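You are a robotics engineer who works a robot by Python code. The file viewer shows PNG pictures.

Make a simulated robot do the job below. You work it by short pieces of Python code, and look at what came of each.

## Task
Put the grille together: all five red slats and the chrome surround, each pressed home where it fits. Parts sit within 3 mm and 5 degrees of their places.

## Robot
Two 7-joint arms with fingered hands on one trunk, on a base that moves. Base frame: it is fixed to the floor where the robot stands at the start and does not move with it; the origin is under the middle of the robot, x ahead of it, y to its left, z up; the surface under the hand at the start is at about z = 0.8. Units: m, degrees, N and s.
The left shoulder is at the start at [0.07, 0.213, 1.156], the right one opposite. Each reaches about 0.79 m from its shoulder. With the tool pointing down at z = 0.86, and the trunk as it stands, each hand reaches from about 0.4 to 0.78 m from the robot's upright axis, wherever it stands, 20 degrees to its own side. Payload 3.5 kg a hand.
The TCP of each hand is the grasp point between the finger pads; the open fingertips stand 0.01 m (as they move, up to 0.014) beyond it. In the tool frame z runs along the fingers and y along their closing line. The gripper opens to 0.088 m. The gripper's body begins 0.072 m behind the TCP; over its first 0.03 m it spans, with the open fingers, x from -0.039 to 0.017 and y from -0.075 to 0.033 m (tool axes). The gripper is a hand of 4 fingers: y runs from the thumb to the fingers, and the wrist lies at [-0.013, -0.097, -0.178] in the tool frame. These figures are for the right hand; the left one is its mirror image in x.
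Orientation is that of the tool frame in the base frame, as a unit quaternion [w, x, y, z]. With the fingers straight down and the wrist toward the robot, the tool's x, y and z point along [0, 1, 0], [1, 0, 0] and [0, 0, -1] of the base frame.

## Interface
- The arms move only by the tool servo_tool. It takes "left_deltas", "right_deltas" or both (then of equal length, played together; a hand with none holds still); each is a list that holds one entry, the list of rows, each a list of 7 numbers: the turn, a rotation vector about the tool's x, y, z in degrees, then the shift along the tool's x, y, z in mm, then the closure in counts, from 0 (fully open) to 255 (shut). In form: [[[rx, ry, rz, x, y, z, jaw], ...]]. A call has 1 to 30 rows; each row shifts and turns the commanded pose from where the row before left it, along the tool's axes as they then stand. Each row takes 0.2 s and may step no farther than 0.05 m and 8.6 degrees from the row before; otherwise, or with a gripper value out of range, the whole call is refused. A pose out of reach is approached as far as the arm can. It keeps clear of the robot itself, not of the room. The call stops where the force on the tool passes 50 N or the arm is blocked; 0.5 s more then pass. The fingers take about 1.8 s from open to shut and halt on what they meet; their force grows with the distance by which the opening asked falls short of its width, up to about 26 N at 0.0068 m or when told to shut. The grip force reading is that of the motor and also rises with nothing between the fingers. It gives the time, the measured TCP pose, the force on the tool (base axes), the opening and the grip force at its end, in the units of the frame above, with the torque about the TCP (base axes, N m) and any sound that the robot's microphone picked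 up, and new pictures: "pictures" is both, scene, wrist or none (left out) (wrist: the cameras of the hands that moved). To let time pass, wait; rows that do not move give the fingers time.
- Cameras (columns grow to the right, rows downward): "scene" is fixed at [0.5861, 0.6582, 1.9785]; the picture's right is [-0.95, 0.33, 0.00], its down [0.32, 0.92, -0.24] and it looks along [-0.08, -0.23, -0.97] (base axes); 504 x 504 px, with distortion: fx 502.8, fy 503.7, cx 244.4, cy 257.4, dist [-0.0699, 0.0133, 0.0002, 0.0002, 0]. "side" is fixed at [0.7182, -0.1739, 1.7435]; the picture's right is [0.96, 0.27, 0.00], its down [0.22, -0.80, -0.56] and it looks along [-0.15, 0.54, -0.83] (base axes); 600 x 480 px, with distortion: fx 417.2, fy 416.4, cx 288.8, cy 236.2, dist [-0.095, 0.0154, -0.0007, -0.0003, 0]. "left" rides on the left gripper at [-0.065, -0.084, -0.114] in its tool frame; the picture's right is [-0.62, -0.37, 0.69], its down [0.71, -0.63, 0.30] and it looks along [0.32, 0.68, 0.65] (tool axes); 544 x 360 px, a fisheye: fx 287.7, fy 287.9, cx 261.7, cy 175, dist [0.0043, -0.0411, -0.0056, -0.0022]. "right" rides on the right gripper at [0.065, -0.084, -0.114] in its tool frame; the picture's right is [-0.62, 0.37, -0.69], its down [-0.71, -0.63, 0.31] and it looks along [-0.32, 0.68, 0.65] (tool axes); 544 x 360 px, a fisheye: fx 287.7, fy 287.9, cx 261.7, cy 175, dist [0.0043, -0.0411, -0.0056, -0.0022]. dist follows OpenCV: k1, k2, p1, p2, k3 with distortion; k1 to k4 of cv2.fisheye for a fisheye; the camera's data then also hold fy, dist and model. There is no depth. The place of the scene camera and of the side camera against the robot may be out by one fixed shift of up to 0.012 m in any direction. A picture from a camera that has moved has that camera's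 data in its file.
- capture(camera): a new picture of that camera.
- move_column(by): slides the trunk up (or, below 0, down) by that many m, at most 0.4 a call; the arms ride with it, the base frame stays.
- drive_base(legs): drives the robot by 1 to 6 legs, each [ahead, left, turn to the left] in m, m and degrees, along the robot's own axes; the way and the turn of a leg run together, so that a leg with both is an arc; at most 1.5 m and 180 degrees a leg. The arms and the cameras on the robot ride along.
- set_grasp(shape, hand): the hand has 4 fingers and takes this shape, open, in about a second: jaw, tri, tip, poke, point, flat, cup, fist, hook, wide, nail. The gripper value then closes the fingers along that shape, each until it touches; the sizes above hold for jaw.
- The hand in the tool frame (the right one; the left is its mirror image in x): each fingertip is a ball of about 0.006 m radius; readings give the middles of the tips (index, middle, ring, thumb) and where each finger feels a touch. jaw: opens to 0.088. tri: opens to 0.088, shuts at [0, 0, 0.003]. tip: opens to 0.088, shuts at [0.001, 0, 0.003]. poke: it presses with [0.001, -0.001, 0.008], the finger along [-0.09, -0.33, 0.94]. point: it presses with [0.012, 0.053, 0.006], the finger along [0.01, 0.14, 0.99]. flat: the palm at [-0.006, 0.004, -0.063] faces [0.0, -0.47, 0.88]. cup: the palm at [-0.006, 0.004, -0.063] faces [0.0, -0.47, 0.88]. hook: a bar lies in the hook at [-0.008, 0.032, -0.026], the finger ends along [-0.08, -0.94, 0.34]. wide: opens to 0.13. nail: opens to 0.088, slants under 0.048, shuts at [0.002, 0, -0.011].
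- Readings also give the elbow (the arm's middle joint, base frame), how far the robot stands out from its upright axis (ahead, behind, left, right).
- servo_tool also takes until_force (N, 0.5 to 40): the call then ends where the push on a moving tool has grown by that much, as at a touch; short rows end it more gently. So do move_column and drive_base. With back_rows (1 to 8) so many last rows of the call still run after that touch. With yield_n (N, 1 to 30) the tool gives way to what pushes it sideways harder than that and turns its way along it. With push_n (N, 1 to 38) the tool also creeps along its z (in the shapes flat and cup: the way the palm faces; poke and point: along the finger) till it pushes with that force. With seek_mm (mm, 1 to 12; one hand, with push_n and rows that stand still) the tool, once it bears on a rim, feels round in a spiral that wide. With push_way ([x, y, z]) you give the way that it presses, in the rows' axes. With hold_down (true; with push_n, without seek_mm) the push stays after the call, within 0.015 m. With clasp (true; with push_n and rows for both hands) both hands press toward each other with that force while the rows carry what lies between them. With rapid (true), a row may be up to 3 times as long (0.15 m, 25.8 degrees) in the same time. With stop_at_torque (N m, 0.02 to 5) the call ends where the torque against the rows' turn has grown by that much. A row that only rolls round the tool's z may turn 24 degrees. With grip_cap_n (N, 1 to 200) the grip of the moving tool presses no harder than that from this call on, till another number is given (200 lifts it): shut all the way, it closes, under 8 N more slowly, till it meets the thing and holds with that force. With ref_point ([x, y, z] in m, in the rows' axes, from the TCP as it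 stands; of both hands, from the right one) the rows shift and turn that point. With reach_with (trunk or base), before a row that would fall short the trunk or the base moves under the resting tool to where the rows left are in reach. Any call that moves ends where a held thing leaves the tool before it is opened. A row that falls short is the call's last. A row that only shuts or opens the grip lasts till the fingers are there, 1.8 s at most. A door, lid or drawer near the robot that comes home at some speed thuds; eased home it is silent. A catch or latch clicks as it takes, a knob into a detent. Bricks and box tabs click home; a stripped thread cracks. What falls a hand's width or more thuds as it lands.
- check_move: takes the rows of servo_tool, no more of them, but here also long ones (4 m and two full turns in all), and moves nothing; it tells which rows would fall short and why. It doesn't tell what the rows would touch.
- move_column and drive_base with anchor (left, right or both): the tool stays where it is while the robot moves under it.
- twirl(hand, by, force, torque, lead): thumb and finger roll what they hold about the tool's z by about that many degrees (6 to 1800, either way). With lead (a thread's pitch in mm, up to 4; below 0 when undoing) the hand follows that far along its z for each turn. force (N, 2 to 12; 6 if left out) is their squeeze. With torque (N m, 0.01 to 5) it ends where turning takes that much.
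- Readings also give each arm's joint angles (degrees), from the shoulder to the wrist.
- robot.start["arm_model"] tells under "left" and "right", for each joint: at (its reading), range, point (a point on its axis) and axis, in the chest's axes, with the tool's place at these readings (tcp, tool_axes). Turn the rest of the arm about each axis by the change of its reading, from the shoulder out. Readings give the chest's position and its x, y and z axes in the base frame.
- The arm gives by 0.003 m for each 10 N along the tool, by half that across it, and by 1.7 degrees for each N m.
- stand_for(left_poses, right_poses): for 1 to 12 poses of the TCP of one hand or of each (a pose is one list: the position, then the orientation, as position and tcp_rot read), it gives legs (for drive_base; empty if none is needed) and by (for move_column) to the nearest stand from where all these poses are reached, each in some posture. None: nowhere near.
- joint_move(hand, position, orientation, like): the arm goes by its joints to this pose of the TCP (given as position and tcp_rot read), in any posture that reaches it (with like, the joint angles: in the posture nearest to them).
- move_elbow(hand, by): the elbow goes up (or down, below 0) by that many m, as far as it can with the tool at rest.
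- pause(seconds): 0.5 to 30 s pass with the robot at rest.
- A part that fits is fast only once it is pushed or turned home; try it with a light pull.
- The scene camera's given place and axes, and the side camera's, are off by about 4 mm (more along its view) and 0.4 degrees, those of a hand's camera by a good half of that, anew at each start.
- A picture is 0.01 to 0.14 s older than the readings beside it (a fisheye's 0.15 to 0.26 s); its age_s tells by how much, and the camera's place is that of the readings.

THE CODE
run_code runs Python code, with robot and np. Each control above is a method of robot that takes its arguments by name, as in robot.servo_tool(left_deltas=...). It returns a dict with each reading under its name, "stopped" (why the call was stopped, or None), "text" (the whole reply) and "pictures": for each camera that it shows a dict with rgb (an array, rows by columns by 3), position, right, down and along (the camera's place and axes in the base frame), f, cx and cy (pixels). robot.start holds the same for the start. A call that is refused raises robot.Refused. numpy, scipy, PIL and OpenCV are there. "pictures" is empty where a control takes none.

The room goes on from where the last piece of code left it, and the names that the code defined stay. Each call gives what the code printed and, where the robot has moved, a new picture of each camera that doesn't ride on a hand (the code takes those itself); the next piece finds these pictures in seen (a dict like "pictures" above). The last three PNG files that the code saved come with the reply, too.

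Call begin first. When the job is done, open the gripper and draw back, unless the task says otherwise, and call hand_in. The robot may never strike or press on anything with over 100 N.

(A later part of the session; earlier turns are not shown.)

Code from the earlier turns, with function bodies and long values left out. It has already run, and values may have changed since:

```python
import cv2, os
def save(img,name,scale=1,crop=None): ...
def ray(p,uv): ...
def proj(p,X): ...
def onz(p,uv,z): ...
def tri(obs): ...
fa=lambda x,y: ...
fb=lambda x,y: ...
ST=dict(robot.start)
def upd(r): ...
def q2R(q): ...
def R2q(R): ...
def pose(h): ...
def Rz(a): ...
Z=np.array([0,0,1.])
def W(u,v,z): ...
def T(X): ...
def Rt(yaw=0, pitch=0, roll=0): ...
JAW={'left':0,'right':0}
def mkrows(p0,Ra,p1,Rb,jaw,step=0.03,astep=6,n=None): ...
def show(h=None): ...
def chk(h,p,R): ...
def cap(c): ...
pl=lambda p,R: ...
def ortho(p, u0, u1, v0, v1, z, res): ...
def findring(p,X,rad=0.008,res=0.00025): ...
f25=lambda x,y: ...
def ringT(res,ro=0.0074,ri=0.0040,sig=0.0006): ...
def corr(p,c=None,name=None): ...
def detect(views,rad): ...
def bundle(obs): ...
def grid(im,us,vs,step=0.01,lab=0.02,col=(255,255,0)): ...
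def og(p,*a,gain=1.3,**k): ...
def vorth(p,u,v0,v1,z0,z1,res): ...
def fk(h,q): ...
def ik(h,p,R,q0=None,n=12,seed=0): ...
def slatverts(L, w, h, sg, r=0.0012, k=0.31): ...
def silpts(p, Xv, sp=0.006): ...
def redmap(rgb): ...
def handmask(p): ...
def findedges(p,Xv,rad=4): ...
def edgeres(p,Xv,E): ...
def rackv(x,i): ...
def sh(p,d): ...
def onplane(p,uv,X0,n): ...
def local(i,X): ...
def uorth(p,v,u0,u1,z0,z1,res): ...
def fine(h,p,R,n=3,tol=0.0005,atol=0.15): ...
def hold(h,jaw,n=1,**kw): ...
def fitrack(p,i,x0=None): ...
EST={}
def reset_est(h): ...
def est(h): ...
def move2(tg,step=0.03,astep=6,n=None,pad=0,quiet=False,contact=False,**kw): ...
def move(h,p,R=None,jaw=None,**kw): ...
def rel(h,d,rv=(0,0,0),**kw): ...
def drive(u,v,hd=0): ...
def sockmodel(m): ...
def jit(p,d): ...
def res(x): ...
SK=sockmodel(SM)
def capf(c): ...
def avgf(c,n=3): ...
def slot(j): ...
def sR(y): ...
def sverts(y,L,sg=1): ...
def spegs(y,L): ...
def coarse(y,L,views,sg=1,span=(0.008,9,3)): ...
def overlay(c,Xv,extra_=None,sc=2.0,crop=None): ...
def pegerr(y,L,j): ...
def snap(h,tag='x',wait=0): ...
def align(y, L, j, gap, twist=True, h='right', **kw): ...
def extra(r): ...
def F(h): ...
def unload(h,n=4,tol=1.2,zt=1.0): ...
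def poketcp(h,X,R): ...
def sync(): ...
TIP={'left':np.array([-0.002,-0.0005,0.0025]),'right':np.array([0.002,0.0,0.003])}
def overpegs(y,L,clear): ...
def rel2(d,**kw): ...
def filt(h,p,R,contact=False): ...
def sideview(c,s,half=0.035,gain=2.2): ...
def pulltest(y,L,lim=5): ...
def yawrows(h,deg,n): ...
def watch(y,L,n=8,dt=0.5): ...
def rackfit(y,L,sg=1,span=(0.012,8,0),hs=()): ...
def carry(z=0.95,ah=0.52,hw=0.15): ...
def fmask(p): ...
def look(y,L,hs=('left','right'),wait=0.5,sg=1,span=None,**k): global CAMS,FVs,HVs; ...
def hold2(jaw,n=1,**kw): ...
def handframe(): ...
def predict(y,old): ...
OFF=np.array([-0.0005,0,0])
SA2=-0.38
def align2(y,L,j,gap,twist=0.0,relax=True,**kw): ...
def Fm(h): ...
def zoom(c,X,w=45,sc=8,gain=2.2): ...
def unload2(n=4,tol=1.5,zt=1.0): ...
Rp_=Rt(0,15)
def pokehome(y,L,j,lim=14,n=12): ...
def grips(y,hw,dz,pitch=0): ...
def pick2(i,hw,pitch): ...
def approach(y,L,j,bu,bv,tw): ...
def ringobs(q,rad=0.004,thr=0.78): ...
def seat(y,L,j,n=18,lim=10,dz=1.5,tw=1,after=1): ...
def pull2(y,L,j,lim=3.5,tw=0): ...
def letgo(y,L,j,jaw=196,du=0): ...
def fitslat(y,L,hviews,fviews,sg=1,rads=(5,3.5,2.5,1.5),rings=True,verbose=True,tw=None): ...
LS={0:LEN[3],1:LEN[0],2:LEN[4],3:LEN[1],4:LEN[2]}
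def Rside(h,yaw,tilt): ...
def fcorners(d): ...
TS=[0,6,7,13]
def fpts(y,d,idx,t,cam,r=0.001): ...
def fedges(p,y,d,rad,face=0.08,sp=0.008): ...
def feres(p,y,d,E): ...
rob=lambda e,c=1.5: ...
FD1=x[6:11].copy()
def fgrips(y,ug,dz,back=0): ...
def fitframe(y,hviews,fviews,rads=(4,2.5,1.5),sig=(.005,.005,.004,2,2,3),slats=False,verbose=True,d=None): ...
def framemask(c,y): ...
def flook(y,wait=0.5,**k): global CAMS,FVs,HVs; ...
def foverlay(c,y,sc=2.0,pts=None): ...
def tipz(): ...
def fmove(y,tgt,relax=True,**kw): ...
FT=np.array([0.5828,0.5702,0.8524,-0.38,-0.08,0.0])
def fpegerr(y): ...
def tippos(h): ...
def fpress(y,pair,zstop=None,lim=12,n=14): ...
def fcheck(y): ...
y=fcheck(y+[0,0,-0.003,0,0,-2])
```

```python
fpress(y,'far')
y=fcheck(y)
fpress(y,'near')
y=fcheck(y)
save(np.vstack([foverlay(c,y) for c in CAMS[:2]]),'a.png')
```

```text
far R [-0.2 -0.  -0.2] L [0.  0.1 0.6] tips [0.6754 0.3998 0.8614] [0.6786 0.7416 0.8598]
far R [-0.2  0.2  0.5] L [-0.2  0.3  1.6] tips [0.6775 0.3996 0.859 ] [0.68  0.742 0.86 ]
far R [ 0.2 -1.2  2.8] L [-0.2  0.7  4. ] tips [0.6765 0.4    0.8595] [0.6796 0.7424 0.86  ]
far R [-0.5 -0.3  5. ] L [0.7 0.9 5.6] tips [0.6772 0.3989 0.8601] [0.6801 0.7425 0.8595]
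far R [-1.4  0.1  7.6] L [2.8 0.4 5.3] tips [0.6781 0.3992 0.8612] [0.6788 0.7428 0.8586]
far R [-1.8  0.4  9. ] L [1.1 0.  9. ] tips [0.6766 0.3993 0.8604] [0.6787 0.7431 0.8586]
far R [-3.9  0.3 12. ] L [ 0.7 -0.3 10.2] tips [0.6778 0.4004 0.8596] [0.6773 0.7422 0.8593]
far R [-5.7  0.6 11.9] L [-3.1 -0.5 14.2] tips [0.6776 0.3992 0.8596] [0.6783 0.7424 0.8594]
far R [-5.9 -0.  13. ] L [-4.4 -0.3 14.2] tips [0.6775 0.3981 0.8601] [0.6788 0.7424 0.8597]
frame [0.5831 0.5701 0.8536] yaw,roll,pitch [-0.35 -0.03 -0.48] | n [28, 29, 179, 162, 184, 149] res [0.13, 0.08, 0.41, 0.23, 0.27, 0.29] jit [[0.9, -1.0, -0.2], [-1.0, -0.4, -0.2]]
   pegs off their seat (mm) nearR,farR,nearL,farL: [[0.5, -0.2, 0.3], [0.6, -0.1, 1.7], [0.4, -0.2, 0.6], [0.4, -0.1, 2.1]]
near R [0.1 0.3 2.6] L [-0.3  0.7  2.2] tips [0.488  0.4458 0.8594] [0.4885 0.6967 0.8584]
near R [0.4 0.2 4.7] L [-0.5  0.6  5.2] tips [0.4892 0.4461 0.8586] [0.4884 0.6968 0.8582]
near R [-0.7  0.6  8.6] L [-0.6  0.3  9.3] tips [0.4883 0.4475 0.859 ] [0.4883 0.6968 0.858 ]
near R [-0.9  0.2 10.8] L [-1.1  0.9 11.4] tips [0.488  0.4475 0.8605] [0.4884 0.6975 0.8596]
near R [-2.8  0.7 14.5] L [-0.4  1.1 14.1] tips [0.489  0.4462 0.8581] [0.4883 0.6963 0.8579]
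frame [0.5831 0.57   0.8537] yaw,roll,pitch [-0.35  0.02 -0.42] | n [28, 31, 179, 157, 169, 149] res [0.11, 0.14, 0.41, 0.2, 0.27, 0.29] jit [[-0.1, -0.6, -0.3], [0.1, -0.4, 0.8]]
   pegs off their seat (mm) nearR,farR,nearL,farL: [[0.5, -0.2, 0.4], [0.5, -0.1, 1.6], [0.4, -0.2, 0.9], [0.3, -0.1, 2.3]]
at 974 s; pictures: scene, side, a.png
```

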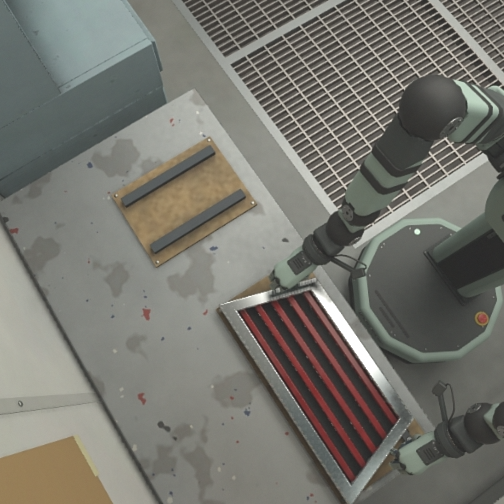

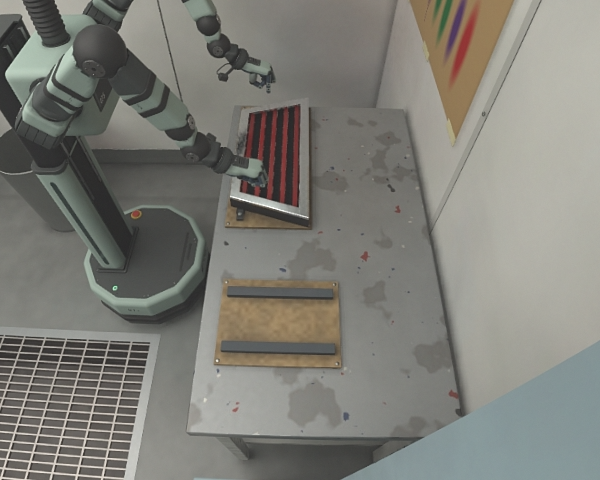

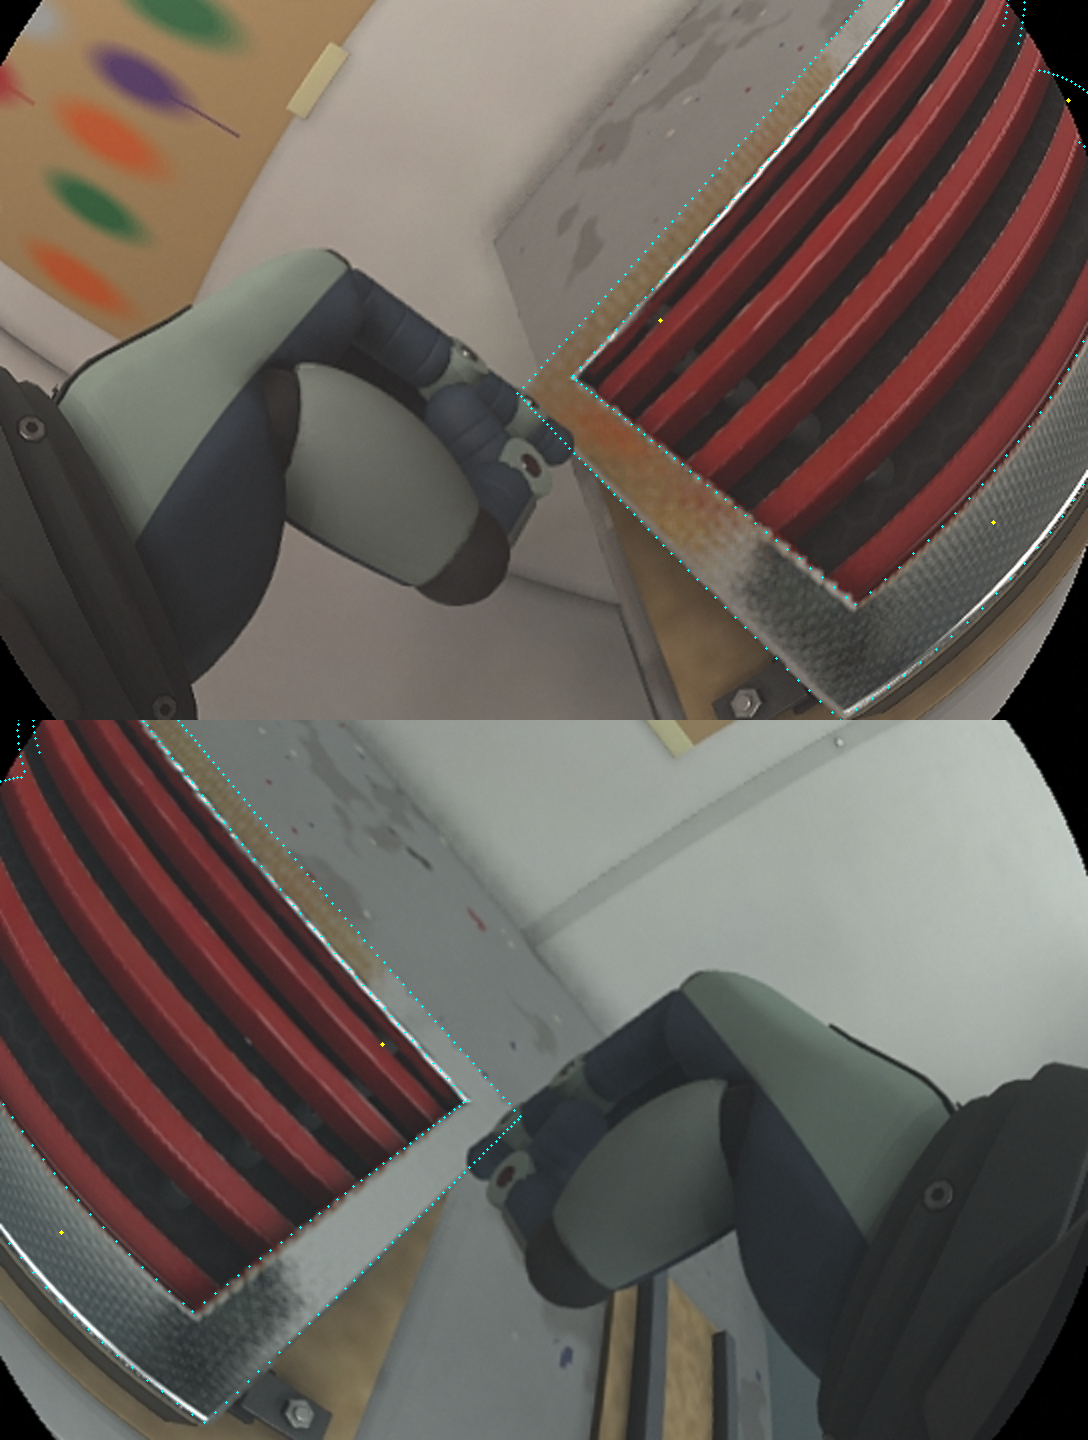

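```python
YS=y.copy()
for h in('left','right'): upd(robot.set_grasp(shape='tri',hand=h))
hold2(140,n=2)
move2({'right':(W(0.60,0.28,0.90),Rt(70,25)),'left':(W(0.60,0.86,0.90),Rt(-70,25))},until_force=6,quiet=True)
move2({'right':(W(0.62,0.28,0.865),Rt(70,30)),'left':(W(0.62,0.86,0.865),Rt(-70,30))},step=0.012,until_force=5)
upd(robot.pause(seconds=0.5));a=snap('left');b=snap('right')
save(np.vstack([cv2.resize(np.clip(c['rgb']*1.5,0,255).astype(np.uint8),None,fx=2.4,fy=2.4,interpolation=cv2.INTER_CUBIC) for c in(a,b)]),'a.png')
ims=[];C=fcorners(FD1)@sR(FT).T+W(*FT[:3])
for c,(i,j) in((a,(3,2)),(b,(0,1))):
    t=np.linspace(-0.05,1.05,1300);zs=np.arange(0.865,0.825,-0.00019)
    X=(C[i]+(C[j]-C[i])*t[:,None])[None].repeat(len(zs),0);X[...,2]=zs[:,None]
    px=proj(corr(c),X.reshape(-1,3)).reshape(len(zs),len(t),2).astype(np.float32)
    im=np.clip(cv2.remap(c['rgb'],px[...,0],px[...,1],cv2.INTER_CUBIC)*1.9,0,255).astype(np.uint8)
    for z in np.arange(0.83,0.8651,0.005): cv2.putText(im,'%.0f'%(z*1000),(2,int((0.865-z)/0.00019)+4),0,0.4,(255,255,0))
    ims.append(im)
save(np.vstack(ims),'b.png')
```

```text
left uvz [0.562  0.7692 0.9191] yaw,roll,pitch [ 0.02 -0.14 14.81] F [0.2 0.4 1.1] M [-0.01 -0.02  0.02] w 0.0394 gf 0.0
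right uvz [0.5594 0.3701 0.9199] yaw,roll,pitch [-0.11  0.09 15.08] F [-0.4  0.4 -0.2] M [0.01 0.02 0.03] w 0.0392 gf 0.0
right uvz [0.6205 0.2788 0.8666] yaw,roll,pitch [70.05 -0.26 30.06] F [ 0.9  0.3 -0.1] M [ 0.01 -0.03  0.  ] w 0.0392 gf 0.1
left uvz [0.6207 0.8594 0.8641] yaw,roll,pitch [-69.81  -0.34  30.01] F [-0.8 -0.8 -0.4] M [-0.01  0.01  0.  ] w 0.0394 gf 0.0
at 986 s; pictures: scene, side, a.png, b.png
```

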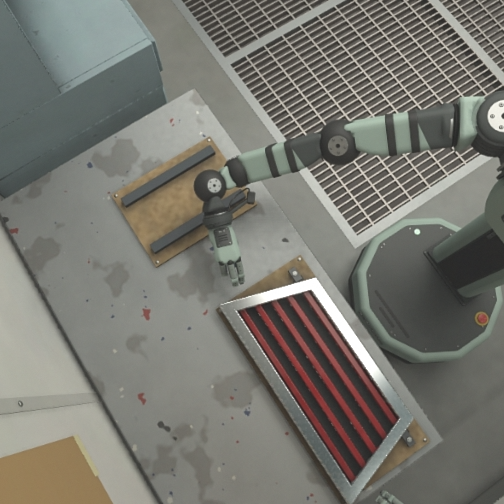

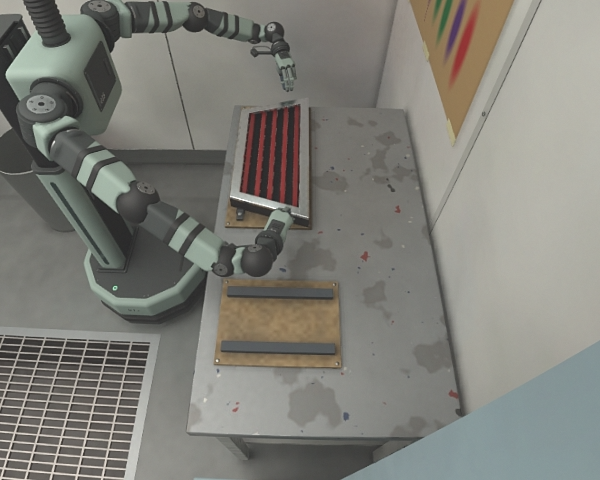

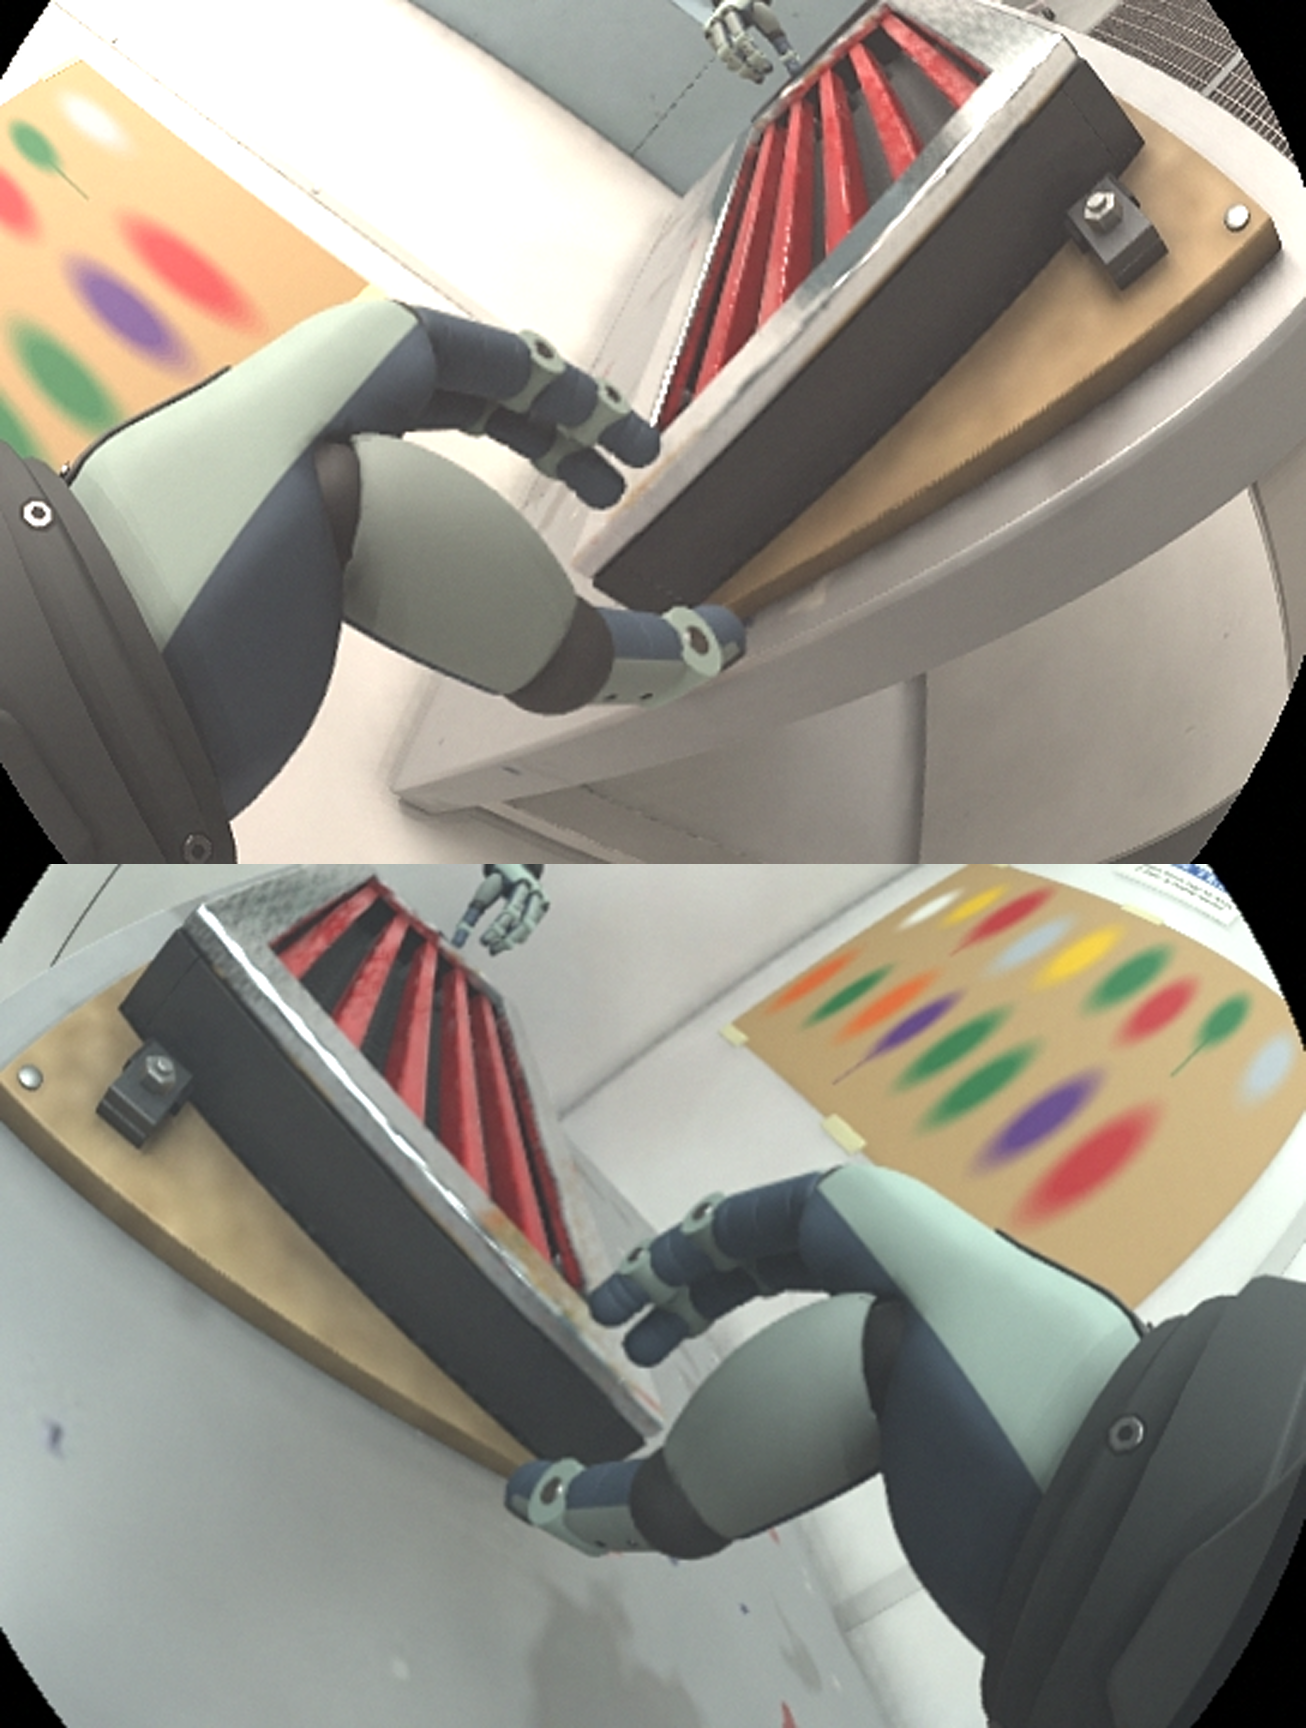

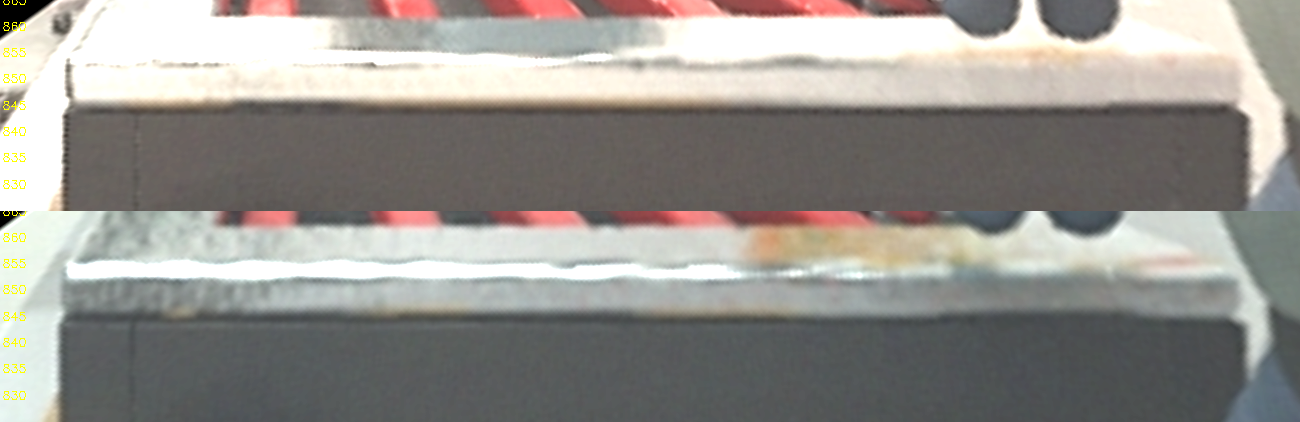

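```python
rel2({'left':(0,0,45),'right':(0,0,45)},step=0.015,quiet=True)
YAWG,TILT=72,2
yy=np.r_[YS[:2],0.8542,-0.37,0,0]
move2(fgrips(yy,0.008,0.05),until_force=6,quiet=True)
move2(fgrips(yy,0.008,0.02),step=0.012,until_force=5,quiet=True)
y=flook(YS,slats=True);sync()
r=move2(fgrips(yy,0.008,0.0),step=0.004,until_force=3,pad=3);tipz()
if not r['stopped']:
    hold2(255,n=3,grip_cap_n=14);tipz()
    y0=flook(y,slats=True,rads=(3,2,1.5))
    up={'left':0,'right':0}
    for i in range(6):
        d={h:(0,0,0.8 if Fm(h)[2]>-3.5 else 0) for h in('left','right')}
        if all(v[2]==0 for v in d.values()): break
        for h in d: up[h]+=d[h][2]
        rel2(d,pad=3,contact=True,quiet=True);print(Fm('right').round(1),Fm('left').round(1))
    y1=flook(y0,wait=1,slats=True,rads=(3,2,1.5));print('rise mm',(y1[2]-y0[2])*1000,Fm('right').round(1),Fm('left').round(1))
    rel2({h:(0,0,-up[h]) for h in up},pad=3,contact=True)
    hold2(140,n=2)
rel2({'left':(0,0,15),'right':(0,0,15)},step=0.004,contact=True,quiet=True)
rel2({'left':(0,0,50),'right':(0,0,50)},step=0.015,quiet=True)
y=fcheck(YS)
```

```text
frame [0.5831 0.57   0.8547] yaw,roll,pitch [-0.47 -0.04 -0.06] | n [50, 32, 184, 143, 310, 202] res [0.24, 0.37, 0.41, 0.22, 0.2, 0.25] jit [[-1.1, 0.5, 0.2], [-0.5, 1.2, -0.2]]
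right uvz [0.5885 0.361  0.8537] yaw,roll,pitch [71.69 -1.95 -0.05] F [-0.3 -0.3 -0.5] M [-0.02 -0.   -0.02] w 0.0392 gf 0.0
left uvz [0.5935 0.7753 0.8527] yaw,roll,pitch [-72.26   2.24  -0.31] F [0.9 0.5 0.1] M [0.01 0.04 0.02] w 0.0394 gf 0.1
right [[0.5899, 0.3874, 0.8511], [0.6031, 0.3831, 0.8508], [0.5801, 0.3346, 0.8499]] touch [[0.0031, 0.0044, 0.009], None, None, None]
left [[0.5949, 0.7479, 0.8485], [0.6078, 0.7535, 0.8499], [0.5861, 0.7996, 0.8508]] touch [[-0.0036, 0.0028, 0.0078], None, None, None]
left uvz [0.5969 0.7734 0.8552] yaw,roll,pitch [-72.     2.5    0.01] F [ 5.3 -2.5  0.1] M [-0.06 -0.05  0.12] w 0.0184 gf 13.6
right uvz [0.5891 0.3612 0.8536] yaw,roll,pitch [71.57 -1.95  0.07] F [-0.9  1.6  0.5] M [ 0.02 -0.    0.  ] w 0.0201 gf 13.9
right [[0.5875, 0.3802, 0.849], [0.6015, 0.3751, 0.8493], [0.5837, 0.3454, 0.8519]] touch [[0.0073, 0.0135, 0.0037], [-0.0074, 0.0126, 0.0041], None, [0.0001, -0.0128, 0.0022]]
left [[0.5921, 0.7608, 0.8499], [0.6074, 0.7645, 0.8528], [0.5892, 0.7959, 0.8527]] touch [[-0.0113, 0.0106, 0.0096], [0.0074, 0.007, 0.0034], None, [-0.0013, -0.0189, 0.0026]]
frame [0.583  0.5702 0.8547] yaw,roll,pitch [-0.46 -0.17  0.09] | n [38, 26, 181, 141, 291, 177] res [0.21, 0.27, 0.41, 0.22, 0.25, 0.27] jit [[-1.5, -0.3, 0.6], [-0.8, -0.7, -0.4]]
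[-1.5  1.9  0.1] [ 4.9 -2.5 -1.5]
[-0.3  1.9 -1.7] [ 5.3 -2.9  0.2]
[-0.1  1.8 -1.8] [ 5.7 -3.6 -0.4]
[-2.6  1.6 -2.9] [ 6.4 -3.2 -2. ]
[-2.6  2.8 -4.9] [ 7.1 -3.  -3.7]
frame [0.5831 0.57   0.8549] yaw,roll,pitch [-0.42  0.02  0.02] | n [40, 29, 183, 143, 284, 184] res [0.14, 0.34, 0.41, 0.2, 0.25, 0.3] jit [[-0.5, -0.1, 0.6], [-2.2, 0.5, 1.2]]
rise mm 0.19752844787757073 [-2.7  2.5 -4.7] [ 7.4 -3.1 -3.6]
left uvz [0.5956 0.7729 0.854 ] yaw,roll,pitch [-72.     2.54  -0.1 ] F [ 5.5 -1.   1.7] M [-0.07 -0.1   0.11] w 0.0141 gf 14.3
right uvz [0.5889 0.3617 0.8548] yaw,roll,pitch [71.69 -2.06  0.07] F [-2.8  1.6  1.4] M [0.02 0.03 0.  ] w 0.0196 gf 14.5
left uvz [0.596  0.7725 0.8542] yaw,roll,pitch [-71.78   2.58   0.16] F [-0.6  0.4 -0.4] M [ 0.01 -0.02  0.  ] w 0.0389 gf 0.1
right uvz [0.5889 0.3602 0.8531] yaw,roll,pitch [71.69 -2.07 -0.04] F [ 0.5 -0.6 -0.2] M [-0.    0.02  0.05] w 0.0397 gf 0.0
frame [0.5831 0.57   0.8536] yaw,roll,pitch [-0.36 -0.01 -0.43] | n [27, 35, 176, 159, 162, 149] res [0.14, 0.21, 0.42, 0.22, 0.24, 0.23] jit [[0.2, -1.1, 0.6], [-0.4, -0.2, 0.1]]
   pegs off their seat (mm) nearR,farR,nearL,farL: [[0.5, -0.2, 0.4], [0.5, -0.1, 1.7], [0.4, -0.2, 0.7], [0.4, -0.1, 2.1]]
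at 1015 s; pictures: scene, side
```

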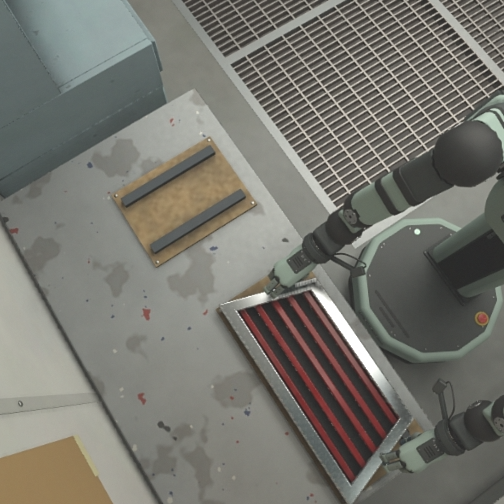

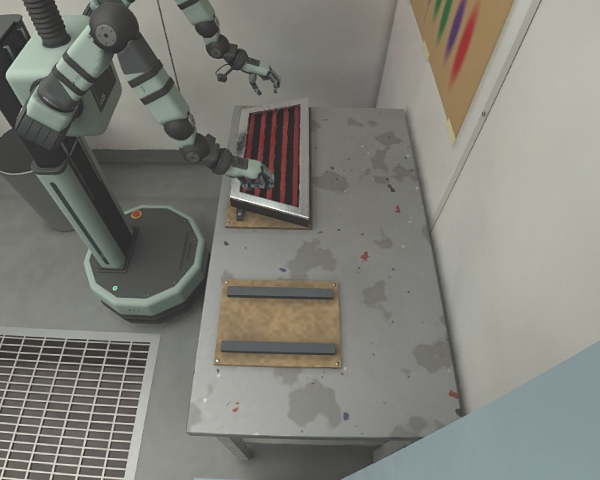

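```python
move2({'right':(W(0.52,0.33,1.04),Rt(0,10)),'left':(W(0.52,0.81,1.04),Rt(0,10))},quiet=True)
for h in('left','right'): upd(robot.set_grasp(shape='jaw',hand=h))
hold2(0,n=2)
upd(robot.move_column(by=0.05))
r=upd(robot.drive_base(legs=[[-0.06,-0.20,0],[-0.12,0,0]]));extra(r);print(r['stopped']);upd(robot.pause(seconds=1));show()
fv=[avgf('scene'),avgf('side')]
yf,c=fitframe(YS,[],fv,rads=(2,1.5),sig=(.005,.005,.001,2,.3,.3))
for p,q in zip(fv,c): p['mask']=framemask(q,yf)
for j in range(5):
    ys,_=fitslat(np.r_[T(slot(j))[:2]+OFF[:2],0.8438,SA2,0,0],LS[j],[],fv,rads=(2,1.5),tw=0.5,verbose=False);print(j,ys.round(4),'place',T(slot(j))[:2])
save(og(c[0],0.44,0.73,0.29,0.85,0.85,0.0004,gain=1.1),'b.png')
```

```text
left uvz [0.5193 0.8122 1.0371] yaw,roll,pitch [ 0.16  0.18 10.17] F [ 0.3 -0.2 -0.6] M [ 0.01 -0.01 -0.01] w 0.0864 gf 0.1
right uvz [0.5216 0.3326 1.0391] yaw,roll,pitch [ 0.03 -0.2  10.03] F [1.  0.  0.5] M [-0.01  0.01  0.  ] w 0.0824 gf 0.0
None
left uvz [0.3387 0.6073 1.0876] yaw,roll,pitch [ 0.22  0.11 10.07] F [0.3 0.3 0.1] M [-0.01  0.01 -0.01] w 0.0864 gf 0.1
right uvz [0.341  0.1277 1.0877] yaw,roll,pitch [ 0.04 -0.18  9.87] F [ 0.3  0.  -0.2] M [-0.01  0.02  0.  ] w 0.0824 gf 0.1
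frame [0.5832 0.5695 0.8548] yaw,roll,pitch [-0.46  0.32 -0.5 ] | n [204, 181] res [0.34, 0.17] jit []
0 [ 0.5107  0.5703  0.8463 -0.3897  0.6224  0.5   ] place [0.511  0.5704]
1 [ 0.547   0.5702  0.845  -0.3765  0.1718  0.5   ] place [0.547  0.5702]
2 [ 0.5823  0.57    0.8474 -0.3656  0.1825  0.5   ] place [0.5829 0.57  ]
3 [ 0.6191  0.5698  0.8466 -0.4255  0.4383  0.5   ] place [0.6188 0.5698]
4 [ 0.6538  0.5696  0.8388 -0.3932 -0.0075  0.5   ] place [0.6547 0.5696]
at 1026 s; pictures: scene, side, b.png
```

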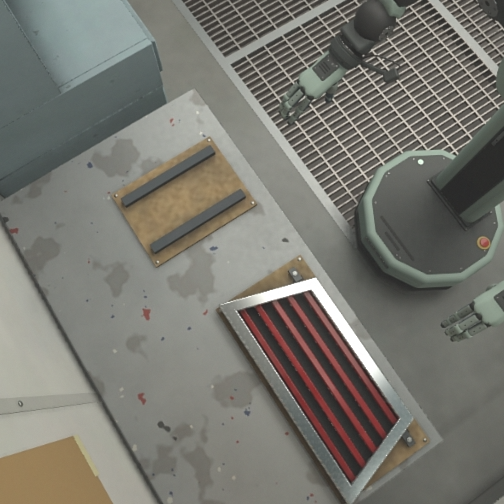

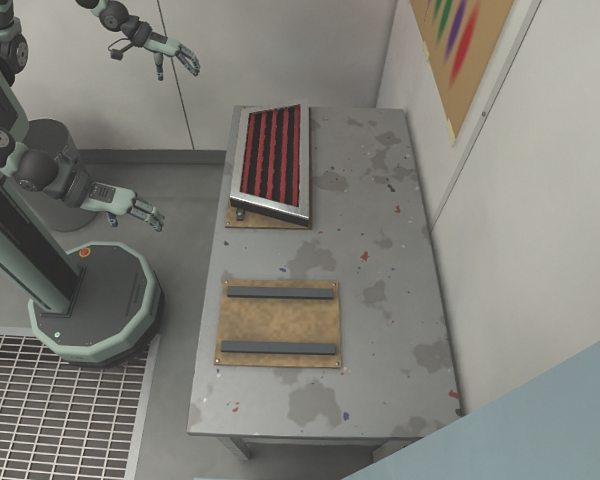

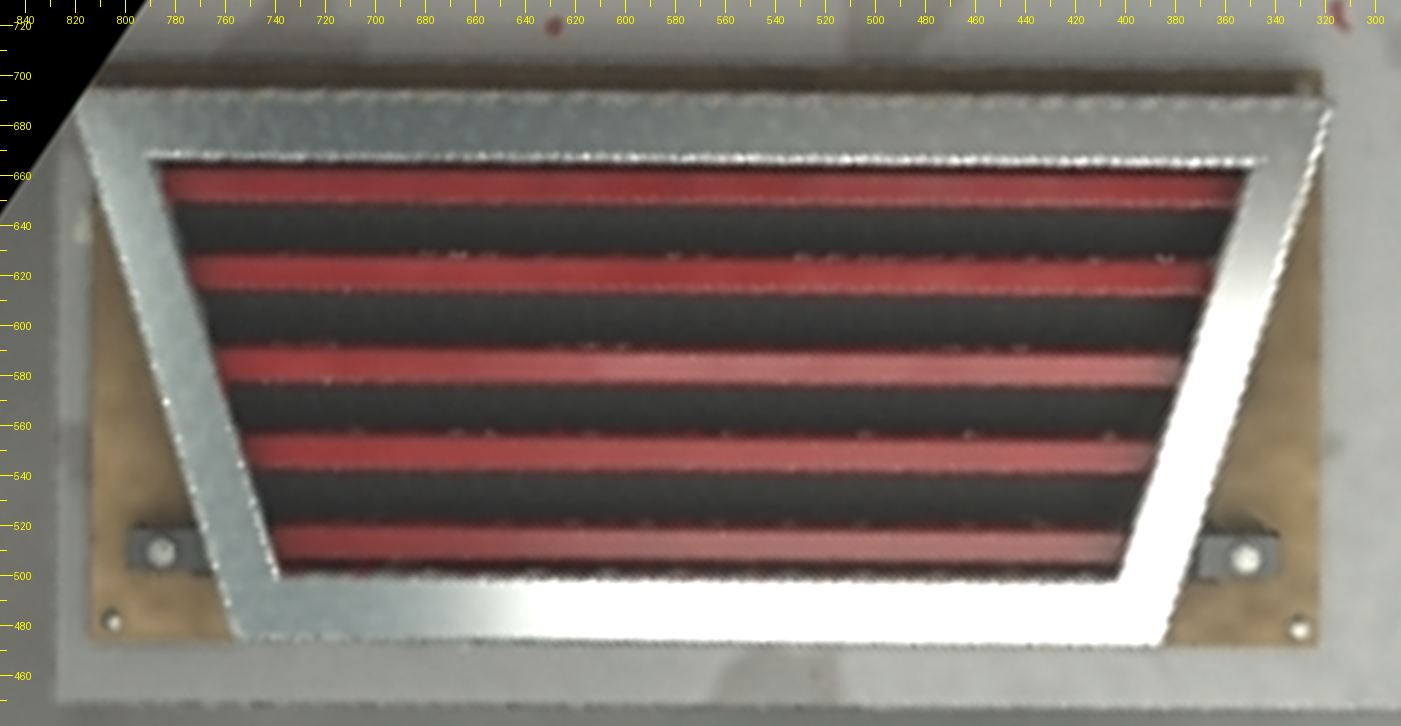

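Request:
hand_in()

```text
Handed in.
```

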